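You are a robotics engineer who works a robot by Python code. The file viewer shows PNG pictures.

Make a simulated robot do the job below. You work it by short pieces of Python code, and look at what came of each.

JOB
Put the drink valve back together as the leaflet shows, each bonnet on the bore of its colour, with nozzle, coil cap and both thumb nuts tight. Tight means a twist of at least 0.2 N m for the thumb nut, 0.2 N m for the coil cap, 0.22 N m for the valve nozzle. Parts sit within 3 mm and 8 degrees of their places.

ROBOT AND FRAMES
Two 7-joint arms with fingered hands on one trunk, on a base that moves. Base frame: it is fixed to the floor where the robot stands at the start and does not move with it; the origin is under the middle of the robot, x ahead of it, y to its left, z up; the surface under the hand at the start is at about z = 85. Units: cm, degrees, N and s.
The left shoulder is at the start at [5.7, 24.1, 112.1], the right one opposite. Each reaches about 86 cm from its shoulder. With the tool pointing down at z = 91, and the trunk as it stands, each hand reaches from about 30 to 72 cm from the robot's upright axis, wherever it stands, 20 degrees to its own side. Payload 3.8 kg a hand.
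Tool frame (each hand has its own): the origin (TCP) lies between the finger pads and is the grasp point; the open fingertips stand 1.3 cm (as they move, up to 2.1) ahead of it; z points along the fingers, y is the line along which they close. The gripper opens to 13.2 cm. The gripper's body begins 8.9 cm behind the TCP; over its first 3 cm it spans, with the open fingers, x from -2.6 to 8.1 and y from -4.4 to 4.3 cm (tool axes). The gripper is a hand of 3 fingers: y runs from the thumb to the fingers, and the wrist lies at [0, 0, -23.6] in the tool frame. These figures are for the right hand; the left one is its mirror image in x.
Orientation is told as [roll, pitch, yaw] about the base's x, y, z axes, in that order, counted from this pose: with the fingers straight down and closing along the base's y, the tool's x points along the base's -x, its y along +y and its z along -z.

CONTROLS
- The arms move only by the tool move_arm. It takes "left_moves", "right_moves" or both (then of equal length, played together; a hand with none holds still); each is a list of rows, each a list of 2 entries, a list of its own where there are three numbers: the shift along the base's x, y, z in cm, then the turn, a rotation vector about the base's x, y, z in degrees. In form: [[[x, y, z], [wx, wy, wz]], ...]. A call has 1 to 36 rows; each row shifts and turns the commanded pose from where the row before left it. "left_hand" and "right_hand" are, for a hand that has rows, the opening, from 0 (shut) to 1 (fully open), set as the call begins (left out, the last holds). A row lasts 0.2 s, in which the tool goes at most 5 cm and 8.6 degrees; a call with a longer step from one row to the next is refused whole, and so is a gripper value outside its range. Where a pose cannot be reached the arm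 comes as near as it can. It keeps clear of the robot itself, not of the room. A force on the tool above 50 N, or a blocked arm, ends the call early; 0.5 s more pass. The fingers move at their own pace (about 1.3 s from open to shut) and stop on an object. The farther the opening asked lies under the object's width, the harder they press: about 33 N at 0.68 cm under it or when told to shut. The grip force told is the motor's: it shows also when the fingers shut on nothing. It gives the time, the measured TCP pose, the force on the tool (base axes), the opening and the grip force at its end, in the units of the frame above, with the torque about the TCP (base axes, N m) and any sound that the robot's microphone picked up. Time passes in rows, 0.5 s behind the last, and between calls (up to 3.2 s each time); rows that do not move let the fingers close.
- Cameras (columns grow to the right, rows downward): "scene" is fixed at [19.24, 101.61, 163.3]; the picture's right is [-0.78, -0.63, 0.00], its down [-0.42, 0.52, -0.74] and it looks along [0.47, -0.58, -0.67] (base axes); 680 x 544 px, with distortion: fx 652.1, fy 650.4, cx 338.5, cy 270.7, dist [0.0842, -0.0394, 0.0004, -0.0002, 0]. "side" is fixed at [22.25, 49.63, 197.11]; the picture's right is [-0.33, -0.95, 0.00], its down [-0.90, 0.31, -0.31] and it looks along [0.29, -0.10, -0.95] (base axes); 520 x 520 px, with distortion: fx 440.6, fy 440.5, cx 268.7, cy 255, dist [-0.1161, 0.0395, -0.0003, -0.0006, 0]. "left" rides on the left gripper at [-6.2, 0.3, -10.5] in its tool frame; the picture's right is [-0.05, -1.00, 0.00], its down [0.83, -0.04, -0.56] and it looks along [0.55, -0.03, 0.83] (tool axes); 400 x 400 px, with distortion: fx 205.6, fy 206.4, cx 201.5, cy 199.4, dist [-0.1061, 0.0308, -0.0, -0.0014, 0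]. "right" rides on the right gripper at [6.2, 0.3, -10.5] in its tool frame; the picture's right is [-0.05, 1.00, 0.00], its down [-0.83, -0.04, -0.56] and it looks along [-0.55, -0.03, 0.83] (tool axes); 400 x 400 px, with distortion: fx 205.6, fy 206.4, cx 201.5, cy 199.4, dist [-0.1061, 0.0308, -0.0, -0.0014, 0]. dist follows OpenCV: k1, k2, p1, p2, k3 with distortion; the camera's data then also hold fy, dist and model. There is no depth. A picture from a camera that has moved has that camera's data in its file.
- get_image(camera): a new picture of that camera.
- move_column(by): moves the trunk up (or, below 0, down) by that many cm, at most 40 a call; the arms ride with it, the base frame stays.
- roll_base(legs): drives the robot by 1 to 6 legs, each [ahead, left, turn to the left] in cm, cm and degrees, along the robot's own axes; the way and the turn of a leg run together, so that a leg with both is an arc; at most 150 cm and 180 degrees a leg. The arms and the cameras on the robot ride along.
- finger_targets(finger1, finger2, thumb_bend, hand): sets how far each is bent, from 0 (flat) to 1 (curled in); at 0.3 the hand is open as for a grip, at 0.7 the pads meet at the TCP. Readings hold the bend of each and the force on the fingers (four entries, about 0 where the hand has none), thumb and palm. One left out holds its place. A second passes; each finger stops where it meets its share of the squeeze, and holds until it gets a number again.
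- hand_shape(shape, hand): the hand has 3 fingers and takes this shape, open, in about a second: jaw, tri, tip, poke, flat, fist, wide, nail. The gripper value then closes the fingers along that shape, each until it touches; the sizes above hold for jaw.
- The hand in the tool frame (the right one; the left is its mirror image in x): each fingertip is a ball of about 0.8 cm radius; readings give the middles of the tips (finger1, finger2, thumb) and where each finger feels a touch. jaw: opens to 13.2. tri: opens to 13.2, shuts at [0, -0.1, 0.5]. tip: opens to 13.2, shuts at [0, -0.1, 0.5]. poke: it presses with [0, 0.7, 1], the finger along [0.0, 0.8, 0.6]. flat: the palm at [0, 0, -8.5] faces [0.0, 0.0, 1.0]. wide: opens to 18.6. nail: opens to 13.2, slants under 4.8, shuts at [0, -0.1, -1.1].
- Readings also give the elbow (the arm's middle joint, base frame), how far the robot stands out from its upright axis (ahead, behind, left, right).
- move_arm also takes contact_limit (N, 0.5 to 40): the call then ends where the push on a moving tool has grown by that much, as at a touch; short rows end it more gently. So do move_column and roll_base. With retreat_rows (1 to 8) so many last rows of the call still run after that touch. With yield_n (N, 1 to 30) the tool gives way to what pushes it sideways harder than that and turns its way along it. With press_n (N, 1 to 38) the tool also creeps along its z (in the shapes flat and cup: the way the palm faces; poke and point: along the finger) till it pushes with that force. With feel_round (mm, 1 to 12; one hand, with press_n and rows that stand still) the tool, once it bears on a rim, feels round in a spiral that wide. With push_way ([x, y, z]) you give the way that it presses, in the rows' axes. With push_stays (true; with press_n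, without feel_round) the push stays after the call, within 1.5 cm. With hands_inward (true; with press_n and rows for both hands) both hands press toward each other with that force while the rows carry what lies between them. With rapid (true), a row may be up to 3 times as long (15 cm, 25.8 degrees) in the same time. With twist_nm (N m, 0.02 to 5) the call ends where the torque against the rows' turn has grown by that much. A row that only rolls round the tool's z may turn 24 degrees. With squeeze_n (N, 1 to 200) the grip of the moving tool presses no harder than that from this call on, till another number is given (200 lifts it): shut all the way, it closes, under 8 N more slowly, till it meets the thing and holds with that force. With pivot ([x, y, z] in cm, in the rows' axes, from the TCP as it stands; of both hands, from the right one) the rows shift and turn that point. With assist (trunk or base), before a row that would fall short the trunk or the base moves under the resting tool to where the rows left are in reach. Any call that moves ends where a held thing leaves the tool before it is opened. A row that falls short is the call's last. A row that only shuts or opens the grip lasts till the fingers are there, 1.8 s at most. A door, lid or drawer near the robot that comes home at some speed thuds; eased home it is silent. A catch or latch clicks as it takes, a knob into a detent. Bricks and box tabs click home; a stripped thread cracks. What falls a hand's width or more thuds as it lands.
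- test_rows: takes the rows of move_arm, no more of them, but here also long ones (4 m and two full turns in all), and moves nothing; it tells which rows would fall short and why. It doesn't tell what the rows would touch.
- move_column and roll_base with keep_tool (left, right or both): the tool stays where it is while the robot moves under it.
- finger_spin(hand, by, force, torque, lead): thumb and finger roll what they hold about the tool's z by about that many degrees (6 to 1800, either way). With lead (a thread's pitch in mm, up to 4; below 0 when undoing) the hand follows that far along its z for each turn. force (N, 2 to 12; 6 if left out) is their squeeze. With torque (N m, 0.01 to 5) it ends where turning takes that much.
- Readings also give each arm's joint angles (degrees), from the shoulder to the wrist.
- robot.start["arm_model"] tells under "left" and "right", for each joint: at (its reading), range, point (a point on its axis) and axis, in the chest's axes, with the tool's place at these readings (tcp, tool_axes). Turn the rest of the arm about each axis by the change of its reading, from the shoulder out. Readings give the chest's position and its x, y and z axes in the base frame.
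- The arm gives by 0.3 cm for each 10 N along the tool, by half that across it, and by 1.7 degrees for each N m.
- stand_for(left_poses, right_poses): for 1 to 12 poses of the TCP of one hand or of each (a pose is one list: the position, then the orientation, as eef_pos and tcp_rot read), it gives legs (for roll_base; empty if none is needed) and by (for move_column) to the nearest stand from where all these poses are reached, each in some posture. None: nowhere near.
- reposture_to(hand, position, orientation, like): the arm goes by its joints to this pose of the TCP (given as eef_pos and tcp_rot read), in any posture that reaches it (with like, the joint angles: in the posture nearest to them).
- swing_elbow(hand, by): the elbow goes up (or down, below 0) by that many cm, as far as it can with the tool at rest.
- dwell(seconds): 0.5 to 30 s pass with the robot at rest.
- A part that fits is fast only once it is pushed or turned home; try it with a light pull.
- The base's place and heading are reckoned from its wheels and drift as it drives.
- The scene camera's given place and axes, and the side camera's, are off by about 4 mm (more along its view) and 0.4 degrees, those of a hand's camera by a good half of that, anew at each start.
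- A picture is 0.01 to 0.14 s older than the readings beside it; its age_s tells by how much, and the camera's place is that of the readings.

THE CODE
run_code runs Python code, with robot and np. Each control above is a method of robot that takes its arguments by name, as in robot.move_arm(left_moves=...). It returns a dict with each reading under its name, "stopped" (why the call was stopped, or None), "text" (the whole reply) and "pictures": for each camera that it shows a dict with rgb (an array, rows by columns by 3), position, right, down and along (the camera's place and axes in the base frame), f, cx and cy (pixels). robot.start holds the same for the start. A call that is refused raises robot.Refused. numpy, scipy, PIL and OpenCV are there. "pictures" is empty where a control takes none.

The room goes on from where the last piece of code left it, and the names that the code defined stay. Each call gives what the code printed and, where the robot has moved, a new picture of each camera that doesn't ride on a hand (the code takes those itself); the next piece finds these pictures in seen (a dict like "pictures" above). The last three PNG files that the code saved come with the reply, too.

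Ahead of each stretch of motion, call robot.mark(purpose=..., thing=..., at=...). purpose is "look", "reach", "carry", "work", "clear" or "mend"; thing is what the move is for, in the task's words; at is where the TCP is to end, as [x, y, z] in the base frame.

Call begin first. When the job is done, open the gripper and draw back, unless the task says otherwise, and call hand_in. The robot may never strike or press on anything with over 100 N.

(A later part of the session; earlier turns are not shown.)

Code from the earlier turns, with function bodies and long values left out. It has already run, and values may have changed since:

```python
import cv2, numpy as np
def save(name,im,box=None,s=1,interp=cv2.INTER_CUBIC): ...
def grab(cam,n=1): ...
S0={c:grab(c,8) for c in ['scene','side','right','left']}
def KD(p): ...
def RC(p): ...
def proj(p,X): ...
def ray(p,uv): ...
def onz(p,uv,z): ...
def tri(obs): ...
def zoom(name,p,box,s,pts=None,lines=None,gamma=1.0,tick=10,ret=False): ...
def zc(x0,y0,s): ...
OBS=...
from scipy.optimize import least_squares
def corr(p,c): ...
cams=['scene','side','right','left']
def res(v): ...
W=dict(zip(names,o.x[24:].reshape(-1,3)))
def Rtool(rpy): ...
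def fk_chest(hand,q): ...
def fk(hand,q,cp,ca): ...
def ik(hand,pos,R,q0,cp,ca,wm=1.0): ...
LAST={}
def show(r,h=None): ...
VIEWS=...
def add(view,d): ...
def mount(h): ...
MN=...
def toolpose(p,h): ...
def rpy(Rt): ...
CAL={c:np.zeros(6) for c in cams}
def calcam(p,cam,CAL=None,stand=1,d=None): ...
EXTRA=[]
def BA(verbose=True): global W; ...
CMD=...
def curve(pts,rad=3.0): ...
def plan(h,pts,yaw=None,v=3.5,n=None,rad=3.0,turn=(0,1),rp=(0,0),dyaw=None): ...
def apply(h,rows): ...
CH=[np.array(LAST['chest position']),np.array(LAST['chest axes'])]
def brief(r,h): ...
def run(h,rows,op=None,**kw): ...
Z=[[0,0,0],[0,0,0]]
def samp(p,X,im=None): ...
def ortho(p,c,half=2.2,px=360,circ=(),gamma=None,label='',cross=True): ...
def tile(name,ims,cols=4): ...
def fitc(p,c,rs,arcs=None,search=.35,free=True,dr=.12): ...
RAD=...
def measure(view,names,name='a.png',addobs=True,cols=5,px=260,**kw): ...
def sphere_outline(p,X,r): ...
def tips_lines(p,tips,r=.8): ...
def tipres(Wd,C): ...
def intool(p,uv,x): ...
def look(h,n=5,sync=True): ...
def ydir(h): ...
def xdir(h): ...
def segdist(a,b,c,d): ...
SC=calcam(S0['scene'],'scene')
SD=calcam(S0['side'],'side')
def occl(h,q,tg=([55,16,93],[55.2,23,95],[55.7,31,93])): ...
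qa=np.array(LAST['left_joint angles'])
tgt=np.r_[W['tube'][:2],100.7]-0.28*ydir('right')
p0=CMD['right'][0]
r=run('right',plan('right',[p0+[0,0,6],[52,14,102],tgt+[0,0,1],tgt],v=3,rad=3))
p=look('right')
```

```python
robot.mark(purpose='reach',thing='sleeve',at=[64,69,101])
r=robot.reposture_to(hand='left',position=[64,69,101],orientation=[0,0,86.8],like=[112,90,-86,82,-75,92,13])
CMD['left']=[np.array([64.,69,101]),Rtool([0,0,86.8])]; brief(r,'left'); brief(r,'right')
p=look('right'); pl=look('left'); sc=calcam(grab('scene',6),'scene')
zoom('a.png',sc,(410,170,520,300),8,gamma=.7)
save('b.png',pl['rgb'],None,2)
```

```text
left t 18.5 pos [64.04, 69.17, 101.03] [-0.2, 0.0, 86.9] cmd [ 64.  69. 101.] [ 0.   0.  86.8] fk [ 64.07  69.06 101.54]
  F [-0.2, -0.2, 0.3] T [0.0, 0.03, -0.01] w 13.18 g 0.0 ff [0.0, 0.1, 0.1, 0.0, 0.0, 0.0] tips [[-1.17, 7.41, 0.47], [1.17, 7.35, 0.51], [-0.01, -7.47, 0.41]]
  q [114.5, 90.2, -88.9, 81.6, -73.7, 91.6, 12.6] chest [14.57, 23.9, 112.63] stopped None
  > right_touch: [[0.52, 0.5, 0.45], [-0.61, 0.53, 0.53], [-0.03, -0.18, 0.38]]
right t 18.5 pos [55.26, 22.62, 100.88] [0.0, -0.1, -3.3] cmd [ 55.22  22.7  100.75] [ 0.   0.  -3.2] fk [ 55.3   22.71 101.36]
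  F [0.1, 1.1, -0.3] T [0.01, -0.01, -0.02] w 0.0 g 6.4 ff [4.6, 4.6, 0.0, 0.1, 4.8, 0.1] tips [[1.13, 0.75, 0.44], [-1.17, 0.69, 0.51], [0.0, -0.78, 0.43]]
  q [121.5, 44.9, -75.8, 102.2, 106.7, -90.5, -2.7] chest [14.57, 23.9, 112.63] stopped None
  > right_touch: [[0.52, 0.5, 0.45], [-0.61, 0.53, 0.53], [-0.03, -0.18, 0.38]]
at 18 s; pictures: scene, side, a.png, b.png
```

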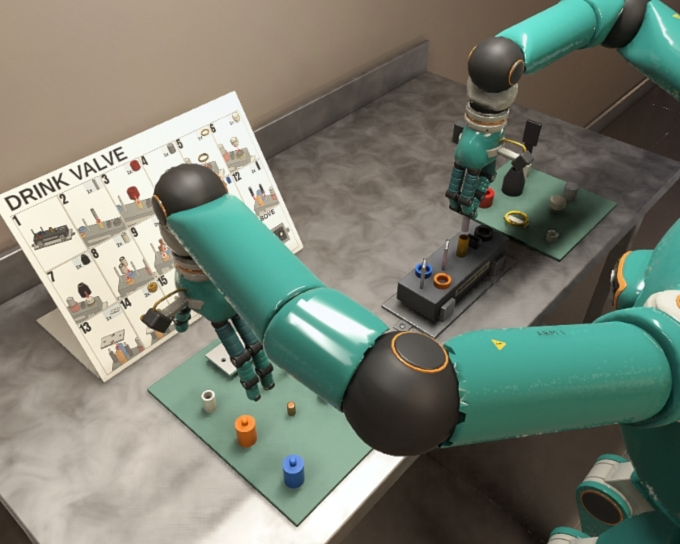

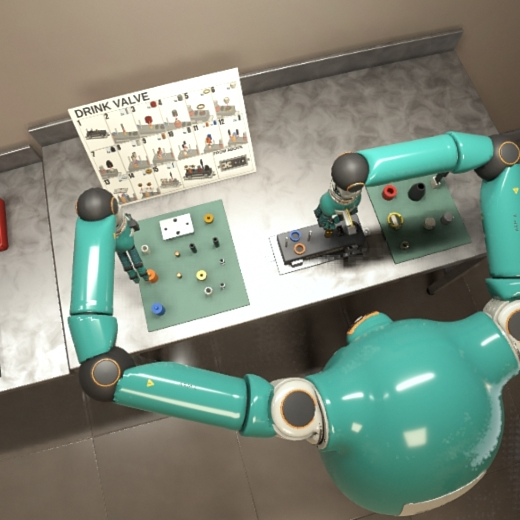

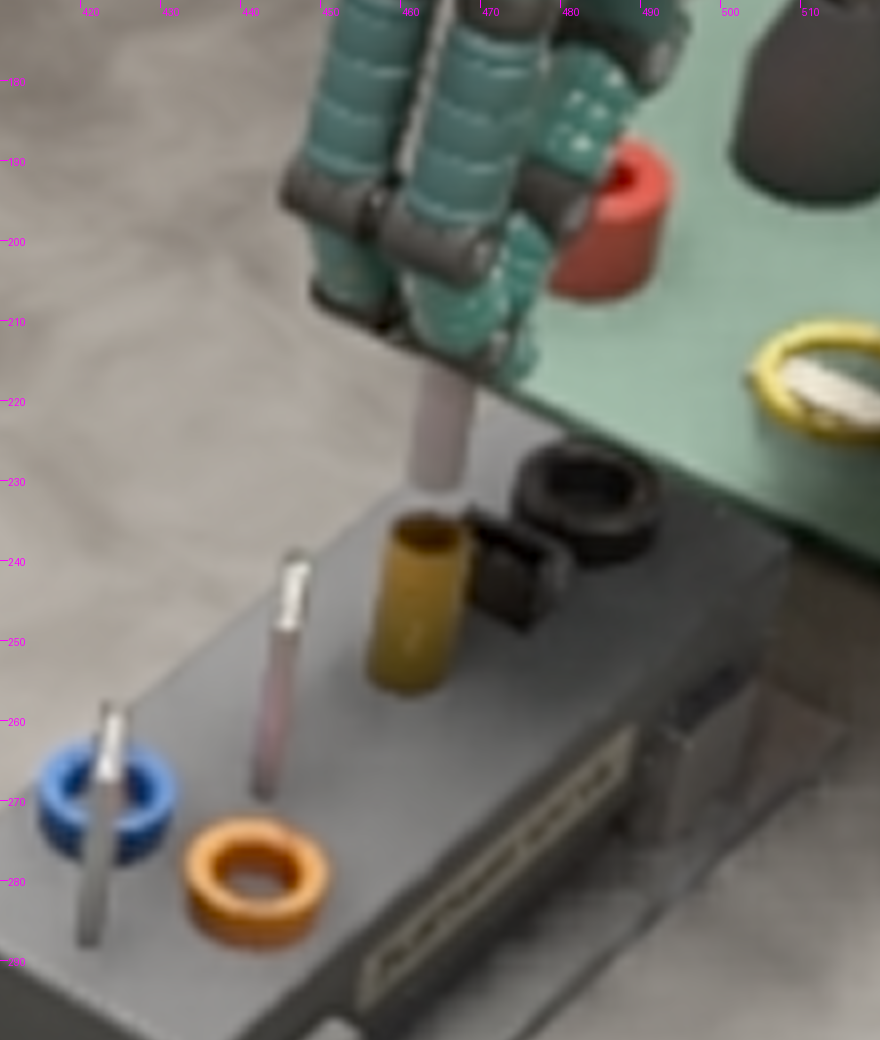

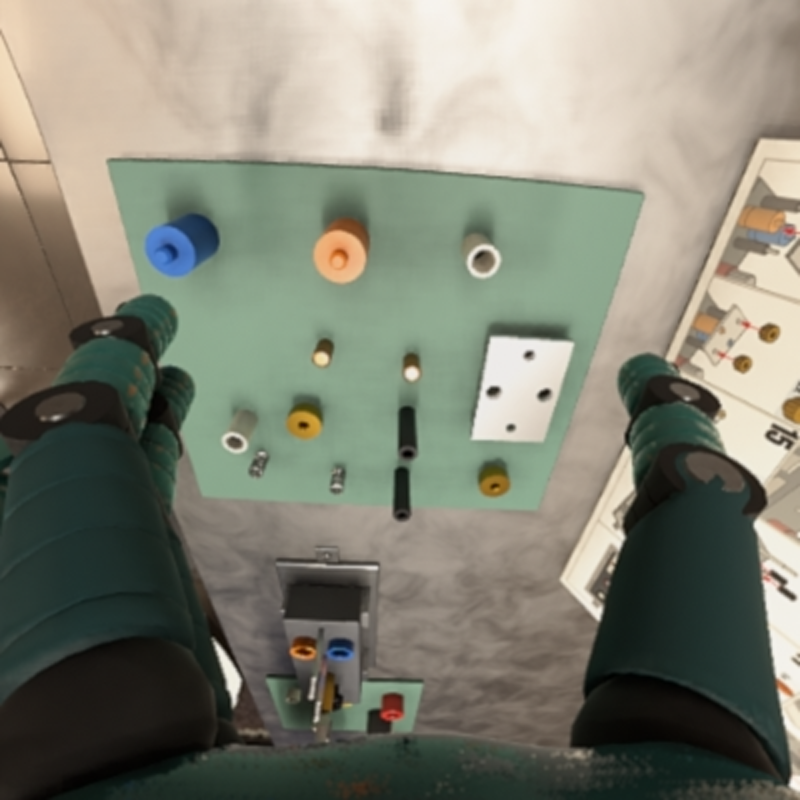

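```python
_brief=brief
def brief(r,h):
    CH[0]=np.array(r['chest position']); CH[1]=np.array(r['chest axes']); _brief(r,h)
CH[0]=np.array(LAST['chest position']); CH[1]=np.array(LAST['chest axes'])
def circle3(c,r,ax=(0,0,1),n=49):
    ax=np.array(ax,float); ax/=np.linalg.norm(ax); a=np.cross(ax,[0,1,0.]); a/=np.linalg.norm(a); b=np.cross(ax,a); t=np.linspace(0,2*np.pi,n)
    return np.array(c)+r*(np.cos(t)[:,None]*a+np.sin(t)[:,None]*b)
def cyl(p,top,bot,r,rin=None):
    top=np.array(top,float); bot=np.array(bot,float) if np.ndim(bot) else np.r_[top[:2],bot]; ax=top-bot
    s=np.cross(ax,top-p['position']); s=s/np.linalg.norm(s)*r
    L=[proj(p,circle3(top,r,ax)),proj(p,circle3(bot,r,ax)),proj(p,[top+s,bot+s]),proj(p,[top-s,bot-s])]
    if rin: L.append(proj(p,circle3(top,rin,ax)))
    return L
p=look('right'); pl=look('left'); print(p['tcp'],p['shift'],pl['tcp'],pl['shift'])
VIEWS['r3']=dict(p=p['raw'],cam='right',stand=1); VIEWS['l3']=dict(p=pl['raw'],cam='left',stand=1)
measure('r3',['boss','borange','bblue'],'a.png')
r3=zc(120,90,6); add('r3',{'studR':r3(944,414)})
measure('l3',['sleeveA','sleeveB','orange','blue','pistonA','pistonB','spacerA','spacerB','nutA','nutB','plH1','plH2','plH3','plH4'],'b.png',cols=7,px=200,search=.25)
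```

```text
[ 55.163  22.66  100.846] [ 0.011 -0.063  0.099] [ 63.932  69.108 101.029] [ 0.016 -0.042  0.015]
boss [54.74 16.13 91.74] d [-0.06  0.06] r [1.03 1.66]
borange [53.73 31.27 92.07] d [-0.09  0.03] r [0.93 1.36]
bblue [57.45 31.09 92.  ] d [-0.05  0.09] r [0.91 1.36]
sleeveA [68.34 69.03 88.59] d [ 0.03 -0.03] r [0.6  0.92]
sleeveB [51.83 56.27 88.65] d [-0.02 -0.1 ] r [0.55 0.96]
orange [60.6  69.41 89.28] d [ 0.   -0.05] r [1.38]
blue [51.54 69.89 89.3 ] d [-0.02 -0.05] r [1.35]
pistonA [64.52 61.39 87.57] d [-0.01 -0.02] r [0.49]
pistonB [58.66 62.5  87.56] d [-0.   -0.04] r [0.48]
spacerA [63.88 50.64 90.34] d [ 0.03 -0.05] r [0.2  0.69]
spacerB [64.27 56.83 90.32] d [ 0.02 -0.07] r [0.21 0.68]
nutA [71.56 50.65 87.32] d [0.07 0.01] r [0.25 1.23]
nutB [56.68 56.89 87.34] d [-0.04 -0.07] r [0.29 1.26]
plH1 [72.24 62.62 87.15] d [-0.05  0.07] r [0.2]
plH2 [71.97 56.51 87.18] d [ 0.07 -0.06] r [0.3]
plH3 [73.91 59.53 87.12] d [-0.03  0.11] r [0.36]
plH4 [70.26 59.73 87.15] d [0.02 0.08] r [0.37]
at 18 s; pictures: a.png, b.png
```

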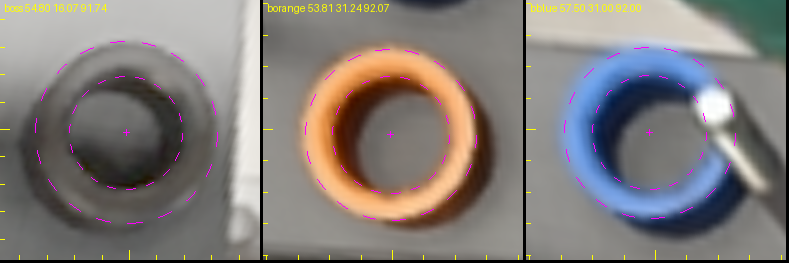

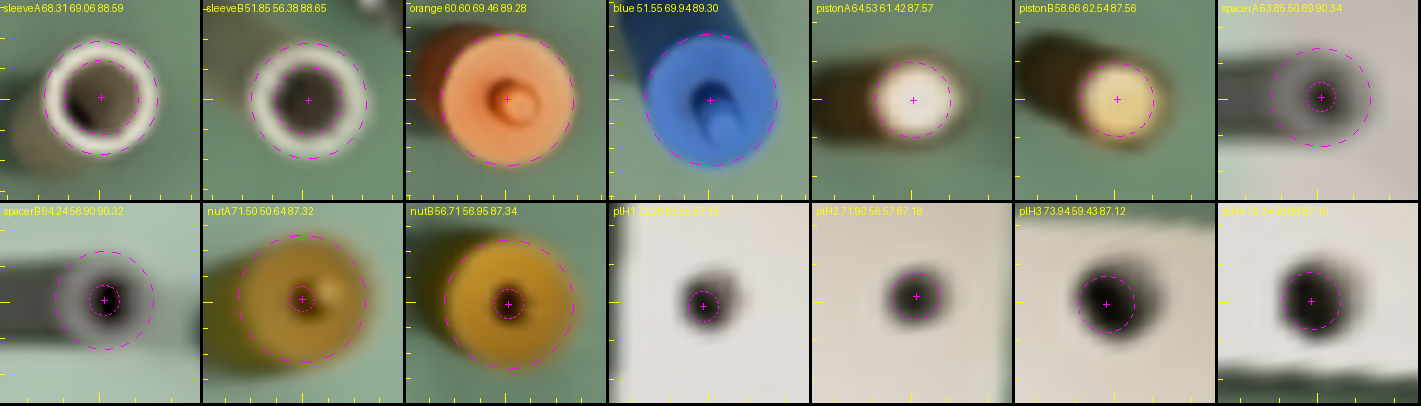

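```python
import inspect
def addview(name,p,h):
    raw=dict(p['raw']); raw['position']=np.array(raw['position'])+p['shift']; VIEWS[name]=dict(p=raw,cam=h,stand=1)
addview('r3',p,'right'); addview('l3',pl,'left')
for n in('plH1','plH3','plH4'): del OBS[n]['l3']
def BA(verbose=True):
    names=[n for n in OBS if len(OBS[n])>=2]; vs=list(VIEWS); hv=[v for v in vs if VIEWS[v]['cam'] in MN]
    X0=np.array([W[n] if n in W else tri([(calcam(VIEWS[v]['p'],VIEWS[v]['cam'],stand=VIEWS[v]['stand']),uv) for v,uv in OBS[n].items()])[0] for n in names])
    idx={v:[i for i,n in enumerate(names) if v in OBS[n]] for v in vs}
    uvs={v:np.array([OBS[names[i]][v] for i in idx[v]]) for v in vs}
    n0=27+6*len(hv)
    def unp(x):
        C={c:x[6*i:6*i+6] for i,c in enumerate(cams)}; C['base0']=x[24:27]
        return C,{v:x[27+6*i:33+6*i] for i,v in enumerate(hv)},x[n0:].reshape(-1,3)
    def res(x):
        C,D,X=unp(x); r=[]
        for v in vs:
            if not idx[v]: continue
            V=VIEWS[v]; q=calcam(V['p'],V['cam'],C,V['stand'],D.get(v))
            r.append(((proj(q,X[idx[v]])-uvs[v])/V.get('sig',.25 if V['cam'] not in MN else .35)).ravel())
        for i,c in enumerate(cams):
            k=1 if i<2 else .6; r+=[C[c][:3]/(.35*k),C[c][3:]/(.3*k)]
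        r.append(C['base0']/[.4,.4,.3])
        for v in hv: r.append(D[v]/[.05,.05,.05,.06,.06,.06])
        zs=np.array([X[i,2] for i,n in enumerate(names) if n[:2] in('mR','mL')]); r.append((zs-zs.mean())/.03)
        Wd=dict(zip(names,X))
        for f in EXTRA: r.append(np.atleast_1d(f(Wd,C)))
        return np.concatenate(r)
    x0=np.r_[np.concatenate([CAL[c] for c in cams]),CAL['base0'],np.zeros(6*len(hv)),X0.ravel()]
    o=least_squares(res,x0,loss='soft_l1',max_nfev=12)
    C,D,X=unp(o.x); CAL.update({k:v.copy() for k,v in C.items()}); W.update(dict(zip(names,X))); globals()['DV']=D
    sd=np.sqrt(np.diag(np.linalg.inv(o.jac.T@o.jac)))
    for i,c in enumerate(cams): print(c,CAL[c],'sd',sd[6*i:6*i+6].round(2))
    print('cost',round(o.cost,1),len(o.fun),{v:D[v].round(2).tolist() for v in hv[-4:]})
    for i,n in enumerate(names):
        if verbose is True or (verbose and n in verbose):
            e={v:np.round(proj(calcam(VIEWS[v]['p'],VIEWS[v]['cam'],None,VIEWS[v]['stand'],D.get(v)),W[n])[0]-uv,1).tolist() for v,uv in OBS[n].items()}
            print(n.ljust(8),W[n].round(2),'sd',sd[n0+3*i:n0+3*i+3].round(2),{v:a for v,a in e.items() if max(map(abs,a))>.55})
def pairs(Wd,C): return np.array([Wd[a][2]-Wd[b][2] for a,b in[('bblue','borange'),('studL','studR'),('sleeveA','sleeveB'),('pistonA','pistonB'),('spacerA','spacerB'),('nutA','nutB'),('orange','blue'),('springA','springB'),('bodyNL','bodyNR'),('bodyFL','bodyNR'),('bodyFR','bodyNR'),('plH1','plH2'),('plH3','plH2'),('plH4','plH2')]])/.02
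EXTRA.append(pairs)
BA(['tube','boss','slot','bblue','borange','studL','studR','bodyNL','mR_NL','coil','cap','diff','nozzle','oring','plunger'])
sc=calcam(sc,'scene'); p=calcam(VIEWS['r3']['p'],'right',d=DV['r3'])
top=p['tcp']+p['Rt']@[0,.5,-.15]; bot=top-[0,0,5.0]; print(top,bot)
tile('a.png',[zoom('',q,b,s,lines=(cyl(q,top,bot,.55)+cyl(q,W['tube'],90.68,.85,.65)) if k else None,gamma=.6,ret=True) for k in(0,1) for q,b,s in[(p,(185,120,235,200),10),(sc,(445,205,480,262),14)]],4)
```

```text
scene [-0.02   0.051  0.424  0.049  0.415 -0.235] sd [0.17 0.13 0.2  0.09 0.11 0.07]
side [-0.013  0.171  0.115  0.207 -0.203 -0.078] sd [0.24 0.25 0.16 0.12 0.13 0.07]
right [-0.085 -0.112 -0.036 -0.016 -0.165  0.037] sd [0.06 0.04 0.08 0.11 0.13 0.1 ]
left [ 0.259  0.058  0.384  0.118  0.098 -0.2  ] sd [0.04 0.05 0.05 0.12 0.12 0.1 ]
cost 51.0 437 {'r2': [-0.0, 0.0, 0.03, -0.02, -0.01, 0.01], 'l2': [0.01, -0.04, 0.01, -0.01, 0.0, 0.02], 'r3': [0.02, -0.01, -0.03, 0.01, -0.01, -0.0], 'l3': [-0.01, 0.01, -0.02, 0.0, -0.0, -0.02]}
coil     [62.36  1.11 88.51] sd [0.09 0.08 0.1 ] {}
oring    [54.47  2.77 86.91] sd [0.08 0.07 0.11] {}
nozzle   [60.06 -6.44 90.94] sd [0.1  0.09 0.12] {}
diff     [50.27 -5.42 88.35] sd [0.1  0.12 0.14] {}
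cap      [ 50.1  -10.93  88.71] sd [0.1  0.12 0.15] {}
plunger  [46.97  3.2  90.6 ] sd [0.07 0.06 0.1 ] {}
boss     [54.8  16.06 91.8 ] sd [0.07 0.07 0.11] {}
slot     [54.83 19.73 92.72] sd [0.08 0.08 0.11] {}
tube     [55.2  22.89 94.74] sd [0.07 0.06 0.09] {}
bblue    [57.5  31.   92.07] sd [0.06 0.05 0.08] {}
borange  [53.82 31.21 92.07] sd [0.06 0.05 0.08] {}
studR    [55.54 28.14 97.22] sd [0.07 0.06 0.11] {'scene': [-0.4, -0.6]}
studL    [55.84 34.19 97.22] sd [0.07 0.08 0.11] {}
bodyNL   [52.24 35.59 90.72] sd [0.07 0.07 0.09] {}
mR_NL    [43.33  7.35 85.55] sd [0.08 0.08 0.08] {}
[ 55.21   23.146 100.965] [55.21  23.146 95.965]
at 18 s; pictures: none, as the robot has not moved
```

View /workdir/runs/start0/a.png

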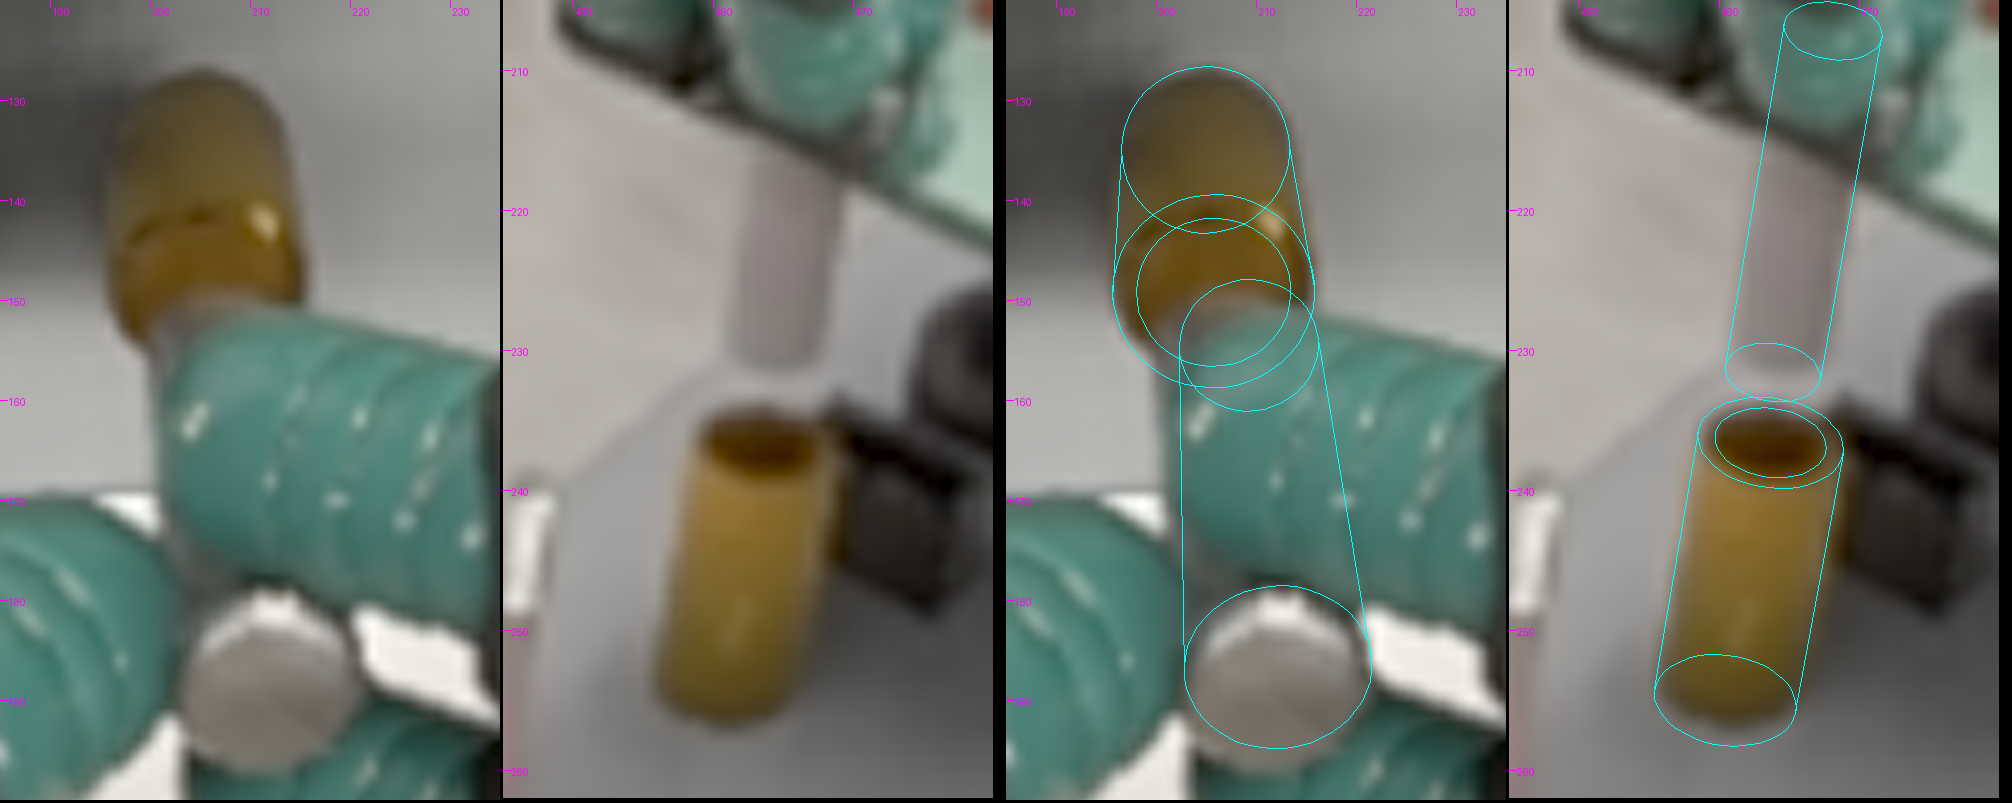

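```python
b,e=tri([(p,(207,156)),(sc,(464.4,229.3))]); print(b,e)
d=np.r_[(W['tube']-b)[:2],0]; print(d)
p0=CMD['right'][0].copy()
tgt=np.r_[p0[0],p0[1]-.24,96.15]
robot.mark(purpose='carry',thing='plunger',at=tgt.tolist())
r=run('right',plan('right',[p0+d+[0,0,-.7],p0+d+[0,0,-2.0],tgt],v=.6,rad=.5),contact_limit=4)
p=look('right'); sc=calcam(grab('scene',4),'scene')
tile('a.png',[zoom('',p,(150,130,270,230),6,gamma=.6,ret=True),zoom('',sc,(430,200,500,275),8,gamma=.6,ret=True)])
```

```text
[55.221 22.965 96.295] [array([0.12, 0.61]), array([0.23, 0.17])]
[-0.021 -0.072  0.   ]
right t 20.9 pos [55.15, 22.51, 96.23] [0.1, -0.1, -3.3] cmd [55.16 22.42 96.15] [ 0.   0.  -3.2] fk [55.24 22.55 96.22]
  F [0.1, -0.5, 3.1] T [0.03, 0.0, 0.0] w 0.0 g 6.0 ff [6.6, 6.7, 0.0, 0.0, 5.3, 0.0] tips [[1.31, 0.54, 0.51], [-1.21, 0.63, 0.53], [0.0, -0.78, 0.43]]
  q [117.1, 44.2, -78.8, 104.5, 101.9, -86.1, -1.6] chest [14.52, 23.95, 112.82] stopped None
  > right_touch: [[0.61, 0.57, 0.69], [-0.58, 0.47, 0.68], [-0.03, -0.2, 0.4]]
  > right joints allow a turn about the tool's z of: [210.0, -170.0]
at 21 s; pictures: scene, side, a.png
```

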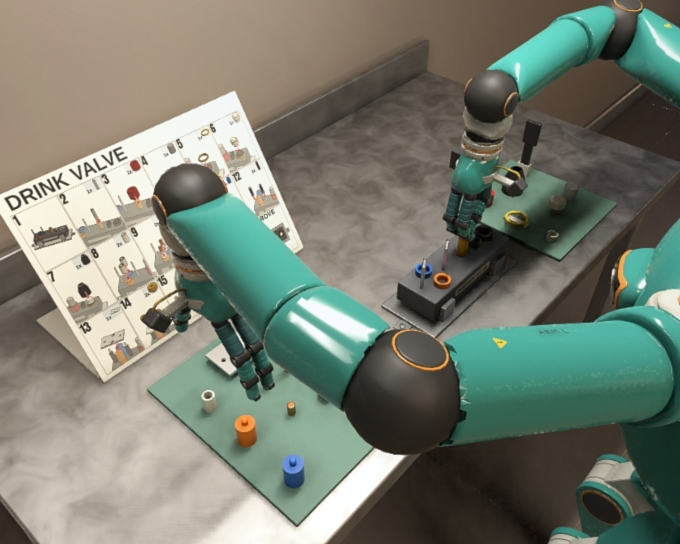

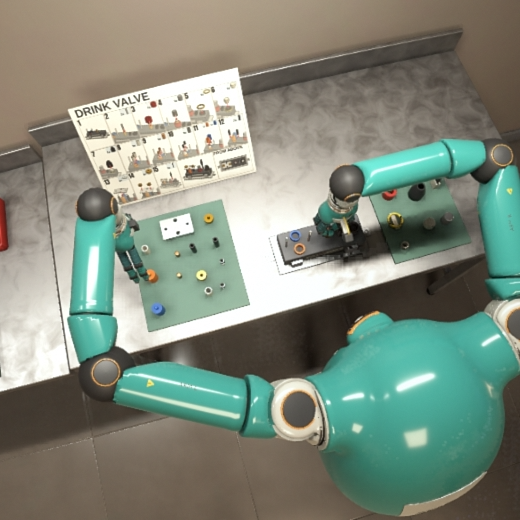

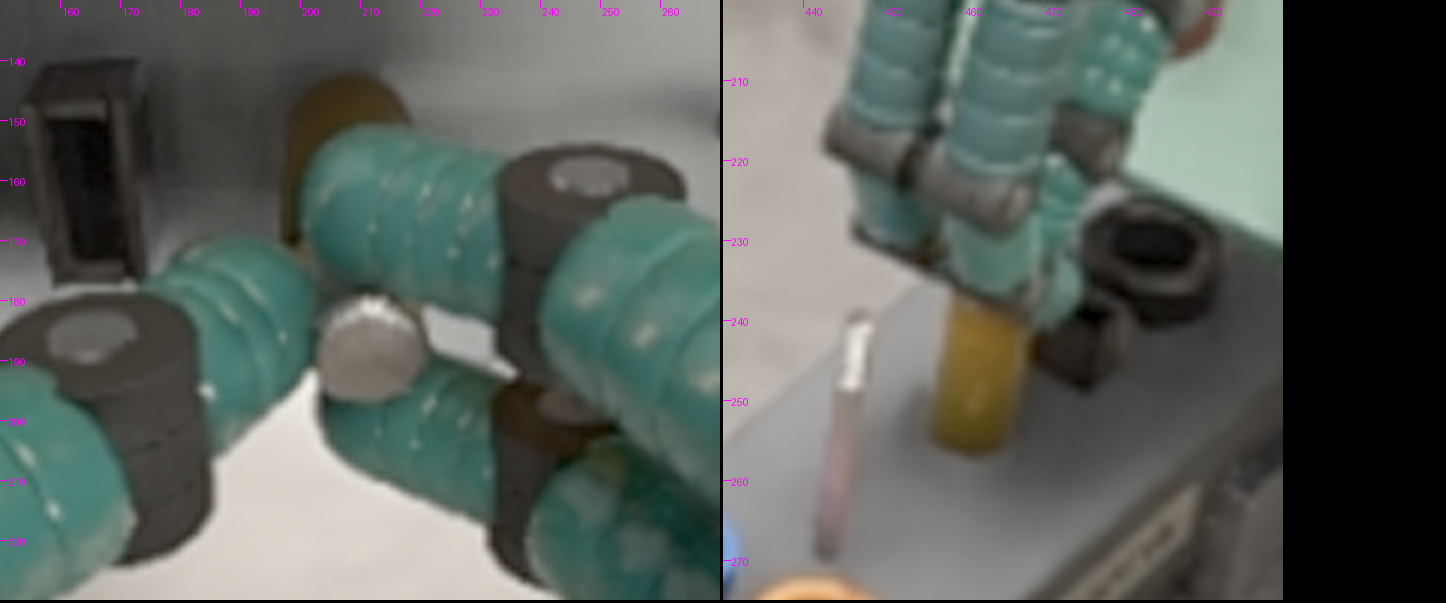

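```python
p0=CMD['right'][0].copy()
robot.mark(purpose='clear',thing='plunger',at=(p0+[0,0,4]).tolist())
r=run('right',[Z]+plan('right',[p0+[0,0,3.5]],v=1.5),op=5.0)
p=look('right'); sc=calcam(grab('scene',4),'scene')
tile('a.png',[zoom('',p,(150,110,270,210),6,gamma=.6,ret=True),zoom('',sc,(430,200,500,275),8,gamma=.6,ret=True)])
addview('r4',p,'right')
tgt=np.r_[W['coil'][:2],92.5]
rows=plan('right',[CMD['right'][0]+[0,-2,2],[61,4,98],tgt],yaw=-93.2,v=3,rad=5,turn=(.03,.92))
print(len(rows),robot.test_rows(right_moves=rows)['text'])
```

```text
right t 23.0 pos [55.28, 22.36, 99.58] [0.1, -0.1, -3.3] cmd [55.16 22.52 99.69] [ 0.   0.  -3.2] fk [55.16 22.45 99.52]
  F [0.7, 0.7, 0.6] T [-0.01, -0.01, -0.01] w 4.82 g 0.1 ff [0.0, 0.0, 0.1, 0.0, 0.0, 0.1] tips [[1.17, 3.28, 0.49], [-1.22, 3.33, 0.55], [-0.01, -3.35, 0.56]]
  q [119.6, 44.9, -76.4, 103.2, 105.2, -89.4, -2.4] chest [14.55, 23.95, 112.81] stopped None
  > right joints allow a turn about the tool's z of: [180.0, -170.0]
14 every row is in reach
right fingertips at the last pose, as now bent (base frame): [[65.8, 2.1, 92.0], [65.7, -0.2, 92.0], [59.2, 1.3, 92.0]]
at 23 s; pictures: scene, side, a.png
```

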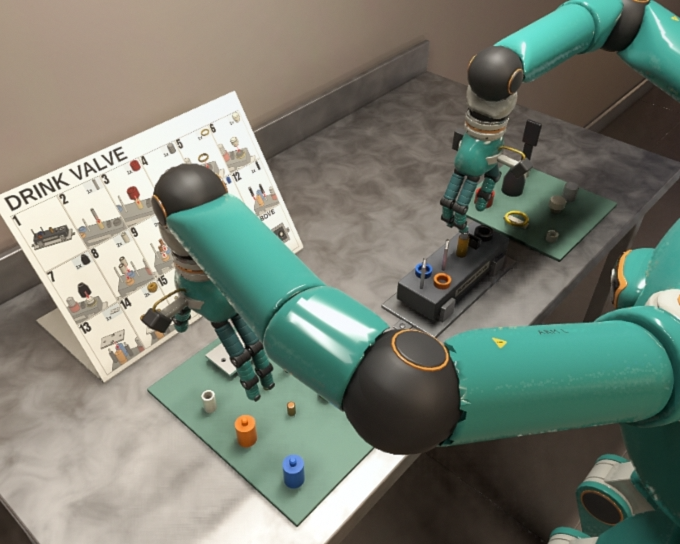

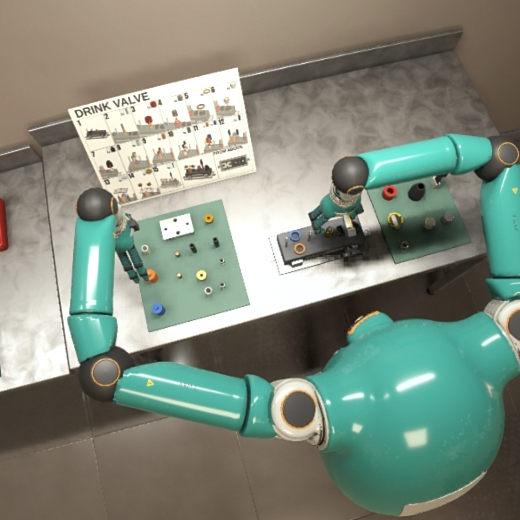

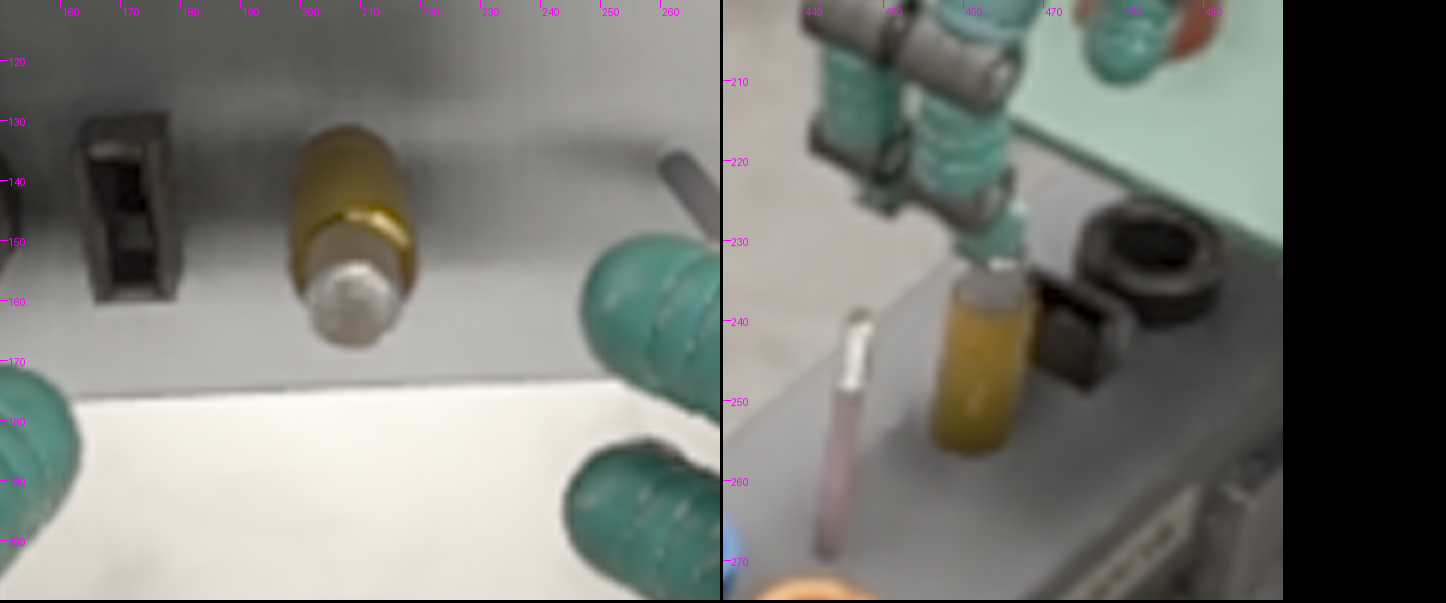

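```python
C_,d_=ray(p,(208.6,160.7)); 
for z in(95.5,95.75,96.0): print(z,onz(p,(208.6,160.7),z))
robot.mark(purpose='reach',thing='coil',at=tgt.tolist())
r=run('right',rows)
p=look('right'); addview('r5',p,'right')
measure('r5',['coil','nozzle','oring','cap','diff'],'a.png',search=.25)
save('b.png',p['rgb'],None,2)
```

```text
95.5 [55.307 22.815 95.5  ]
95.75 [55.198 22.818 95.75 ]
96.0 [55.09 22.82 96.  ]
right t 26.3 pos [62.58, 1.13, 92.52] [0.0, 0.1, -93.2] cmd [62.36  1.11 92.5 ] [  0.    0.  -93.2] fk [62.39  1.12 92.47]
  F [-0.3, 0.4, 0.1] T [-0.02, -0.02, -0.04] w 4.82 g 0.0 ff [0.1, 0.0, 0.0, 0.1, 0.0, 0.0] tips [[1.17, 3.28, 0.49], [-1.22, 3.33, 0.55], [-0.01, -3.35, 0.56]]
  q [109.0, 71.0, -86.8, 102.1, 100.6, -80.1, 56.4] chest [14.34, 23.88, 113.12] stopped None
  > right joints allow a turn about the tool's z of: [120.0, -230.0]
coil [62.46  1.13 88.51] d [0.1  0.02] r [0.94 1.79]
nozzle [60.05 -6.53 90.94] d [-0.01 -0.09] r [0.87 1.19]
oring [54.45  2.73 86.91] d [-0.03 -0.05] r [1.7  2.16]
cap [ 50.27 -10.97  88.71] d [ 0.17 -0.04] r [1.18]
diff [50.38 -5.67 88.35] d [ 0.1  -0.25] r [1.55]
at 26 s; pictures: scene, side, a.png, b.png
```

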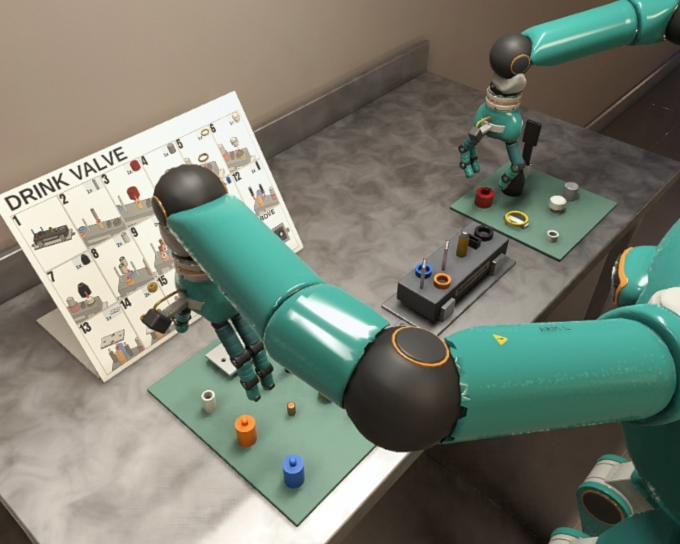

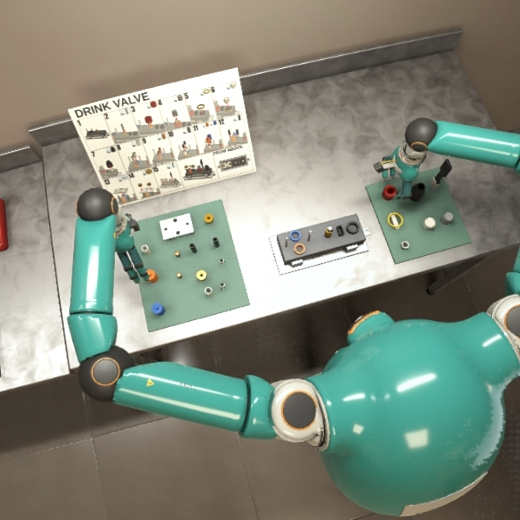

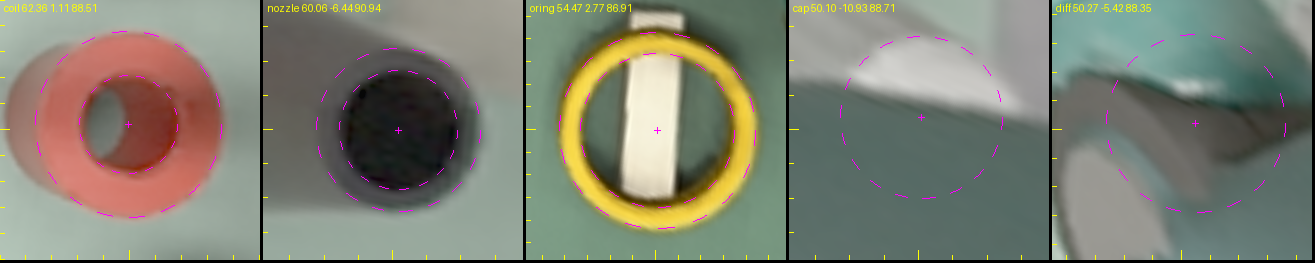

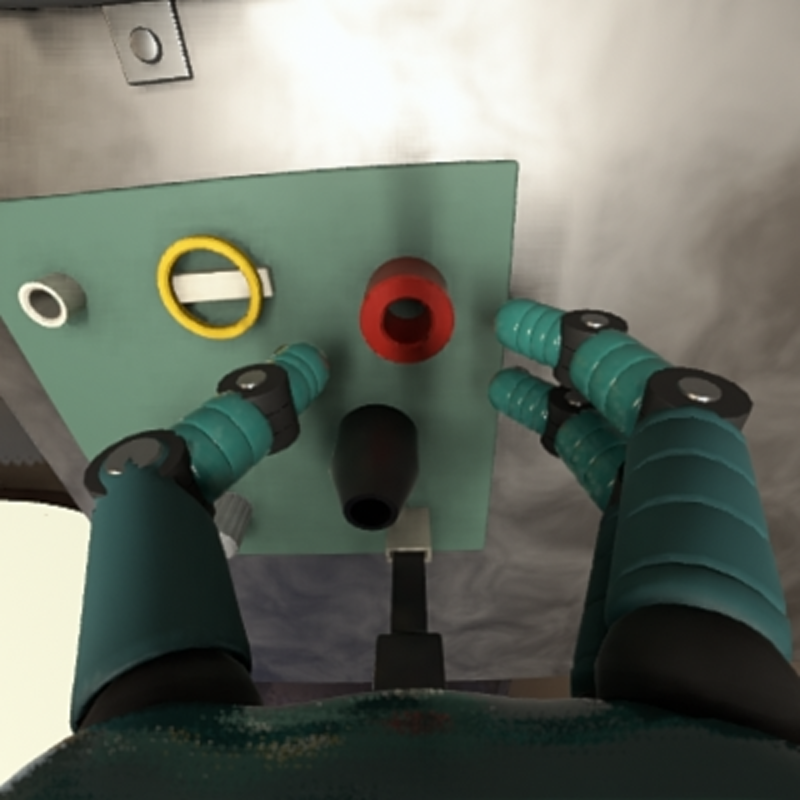

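```python
for n in('cap','diff'): del OBS[n]['r5']
r5=zc(0,0,2); add('r5',{'mR_FL':r5(517,161)})
RAD['coil']=[.94,1.79]; RAD['nozzle']=[.85,1.18]
def vcenter(r): return ((r+.85)-np.sqrt((r+.75)**2-1.17**2))/2-.04
c=onz(p,OBS['coil']['r5'],88.51); print(c,vcenter(1.79))
tgt=np.r_[c[:2],88.0]-vcenter(1.79)*ydir('right')
robot.mark(purpose='reach',thing='coil',at=tgt.tolist())
r=run('right',plan('right',[tgt+[0,0,2],tgt],v=1.5))
r=run('right',[Z],op=0,squeeze_n=8)
p=look('right')
c,rs=fitc(p,W['coil'],[.94,1.79],arcs=[(-180,180),(-50,50,150,210)],search=.25); inh=p['Rt'].T@(c-p['tcp']); print(c,rs,'in hand',inh)
tile('a.png',[ortho(p,c,2.6,400,[(c[0],c[1],x) for x in rs]),zoom('',p,(140,120,270,240),4,gamma=.7,ret=True)])
```

```text
[62.46   1.127 88.51 ] 0.15275779000252124
right t 27.5 pos [62.41, 1.1, 87.99] [0.0, 0.0, -93.2] cmd [62.31  1.14 88.  ] [  0.    0.  -93.2] fk [62.25  1.06 87.97]
  F [0.3, 0.5, 0.5] T [0.01, 0.05, -0.01] w 4.82 g 0.0 ff [0.0, 0.1, 0.0, 0.1, 0.1, 0.0] tips [[1.17, 3.28, 0.49], [-1.22, 3.33, 0.55], [-0.01, -3.35, 0.56]]
  q [104.4, 69.5, -88.0, 102.3, 96.6, -75.8, 57.4] chest [14.32, 23.88, 113.12] stopped None
  > right joints allow a turn about the tool's z of: [110.0, -230.0]
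right t 28.8 pos [62.41, 1.08, 87.99] [0.0, 0.1, -93.2] cmd [62.31  1.14 88.  ] [  0.    0.  -93.2] fk [62.25  0.99 87.98]
  F [0.3, -0.1, -0.6] T [-0.03, 0.01, 0.0] w 2.75 g 5.7 ff [2.7, 3.0, 0.0, 0.1, 5.8, 0.1] tips [[1.19, 2.3, 0.52], [-1.15, 2.48, 0.62], [0.01, -2.27, 0.37]]
  q [104.4, 69.6, -88.0, 102.4, 96.5, -75.8, 57.4] chest [14.32, 23.87, 113.12] stopped None
  > left_mean force: [0.1, -0.2, 0.06]
  > right_mean force: [0.15, -0.07, 0.3]
  > right_touch: [[0.81, 1.75, 0.54], [-0.83, 1.81, 0.53], [-0.14, -1.6, 0.37]]
  > right joints allow a turn about the tool's z of: [110.0, -230.0]
[62.51   1.049 88.512] [0.917 1.78 ] in hand [ 0.007  0.184 -0.544]
at 29 s; pictures: scene, side, a.png
```

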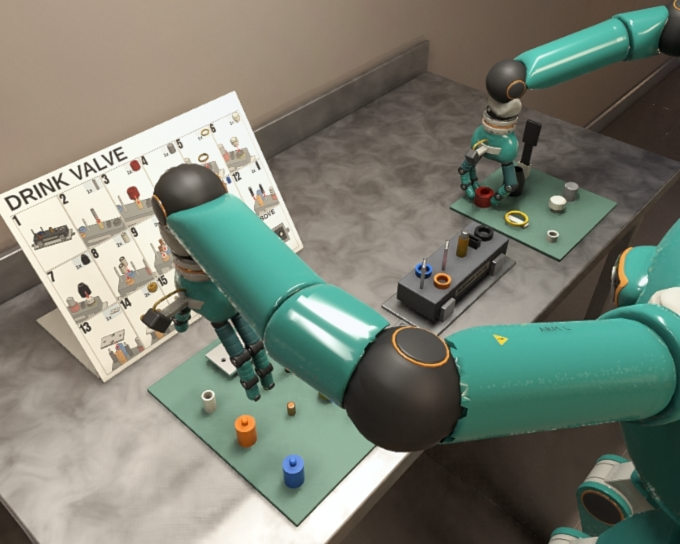

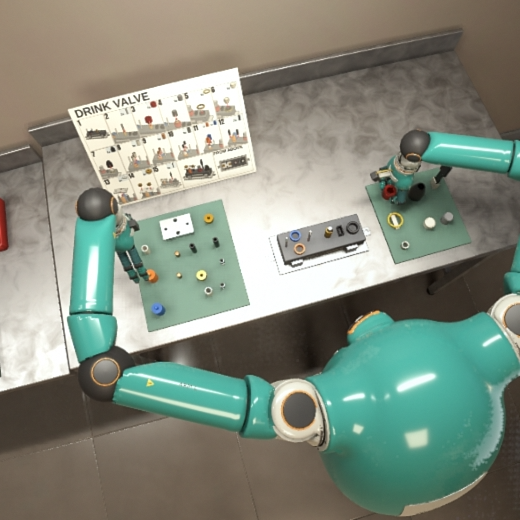

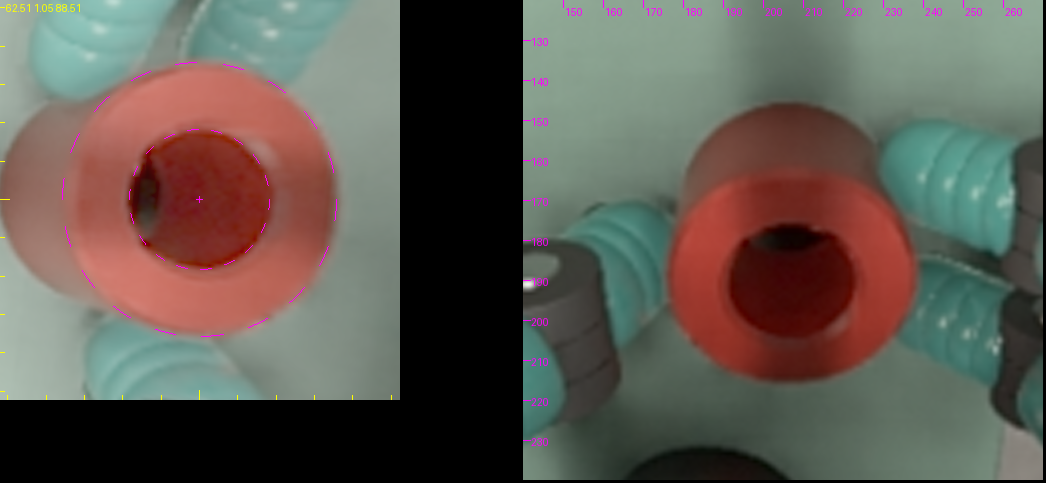

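```python
def over(h,xy,z,inh,yaw=None):
    R=CMD[h][1] if yaw is None else Rtool([0,0,yaw]); o=R@np.array([inh[0],inh[1],0]); return np.array([xy[0]-o[0],xy[1]-o[1],z])
tgt=over('right',W['tube'],99.0,inh); p0=CMD['right'][0].copy()
robot.mark(purpose='carry',thing='coil',at=tgt.tolist())
r=run('right',plan('right',[p0+[0,0,6],[57.5,15,100.5],tgt+[0,0,1.2],tgt],v=3,rad=4))
p=look('right'); sc=calcam(grab('scene',4),'scene'); addview('r6',p,'right')
RAD.update({'borange':[.93,1.37],'bblue':[.93,1.37],'boss':[1.03,1.66]})
measure('r6',['borange','bblue'],'b.png')
c,rs=fitc(p,p['tcp']+p['Rt']@inh,[.92,1.78],arcs=[(-180,180),(-50,50,150,210)],search=.2); inh=p['Rt'].T@(c-p['tcp']); print('held',c,rs,inh)
cb,rb=fitc(p,np.r_[W['tube'][:2],90.72],[.82],arcs=[(100,260)],search=.2,free=False); print('tube base',cb,rb)
tile('a.png',[zoom('',q,b,s,lines=cyl(q,c,c[2]-2.96,1.78,.92)+cyl(q,W['tube'],90.72,.82),gamma=.6,ret=True) for q,b,s in[(p,(160,115,250,225),7),(sc,(435,195,495,265),11)]],4)
```

```text
right t 31.6 pos [55.11, 22.94, 99.07] [0.0, 0.0, -93.2] cmd [55.01 22.9  99.  ] [  0.    0.  -93.2] fk [55.12 23.07 99.04]
  F [0.2, -0.1, -1.1] T [-0.02, -0.02, -0.01] w 2.89 g 8.0 ff [4.0, 3.8, 0.0, 0.1, 7.5, 0.0] tips [[1.19, 2.3, 0.52], [-1.2, 2.44, 0.53], [0.01, -2.27, 0.37]]
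  q [123.4, 44.6, -82.4, 102.9, 107.6, -84.5, 86.8] chest [14.51, 24.0, 112.94] stopped None
  > right_touch: [[1.0, 1.73, 0.57], [-0.81, 1.9, 0.48], [-0.07, -1.39, 0.35]]
  > right joints allow a turn about the tool's z of: [90.0, -260.0]
borange [53.85 31.28 92.07] d [0.03 0.07] r [0.93 1.36]
bblue [57.55 31.06 92.07] d [0.05 0.06] r [0.93 1.36]
held [55.326 22.928 99.607] [0.91  1.791] [-0.059  0.237 -0.544]
tube base [55.218 22.95  90.72 ] [0.82]
at 32 s; pictures: scene, side, b.png, a.png
```

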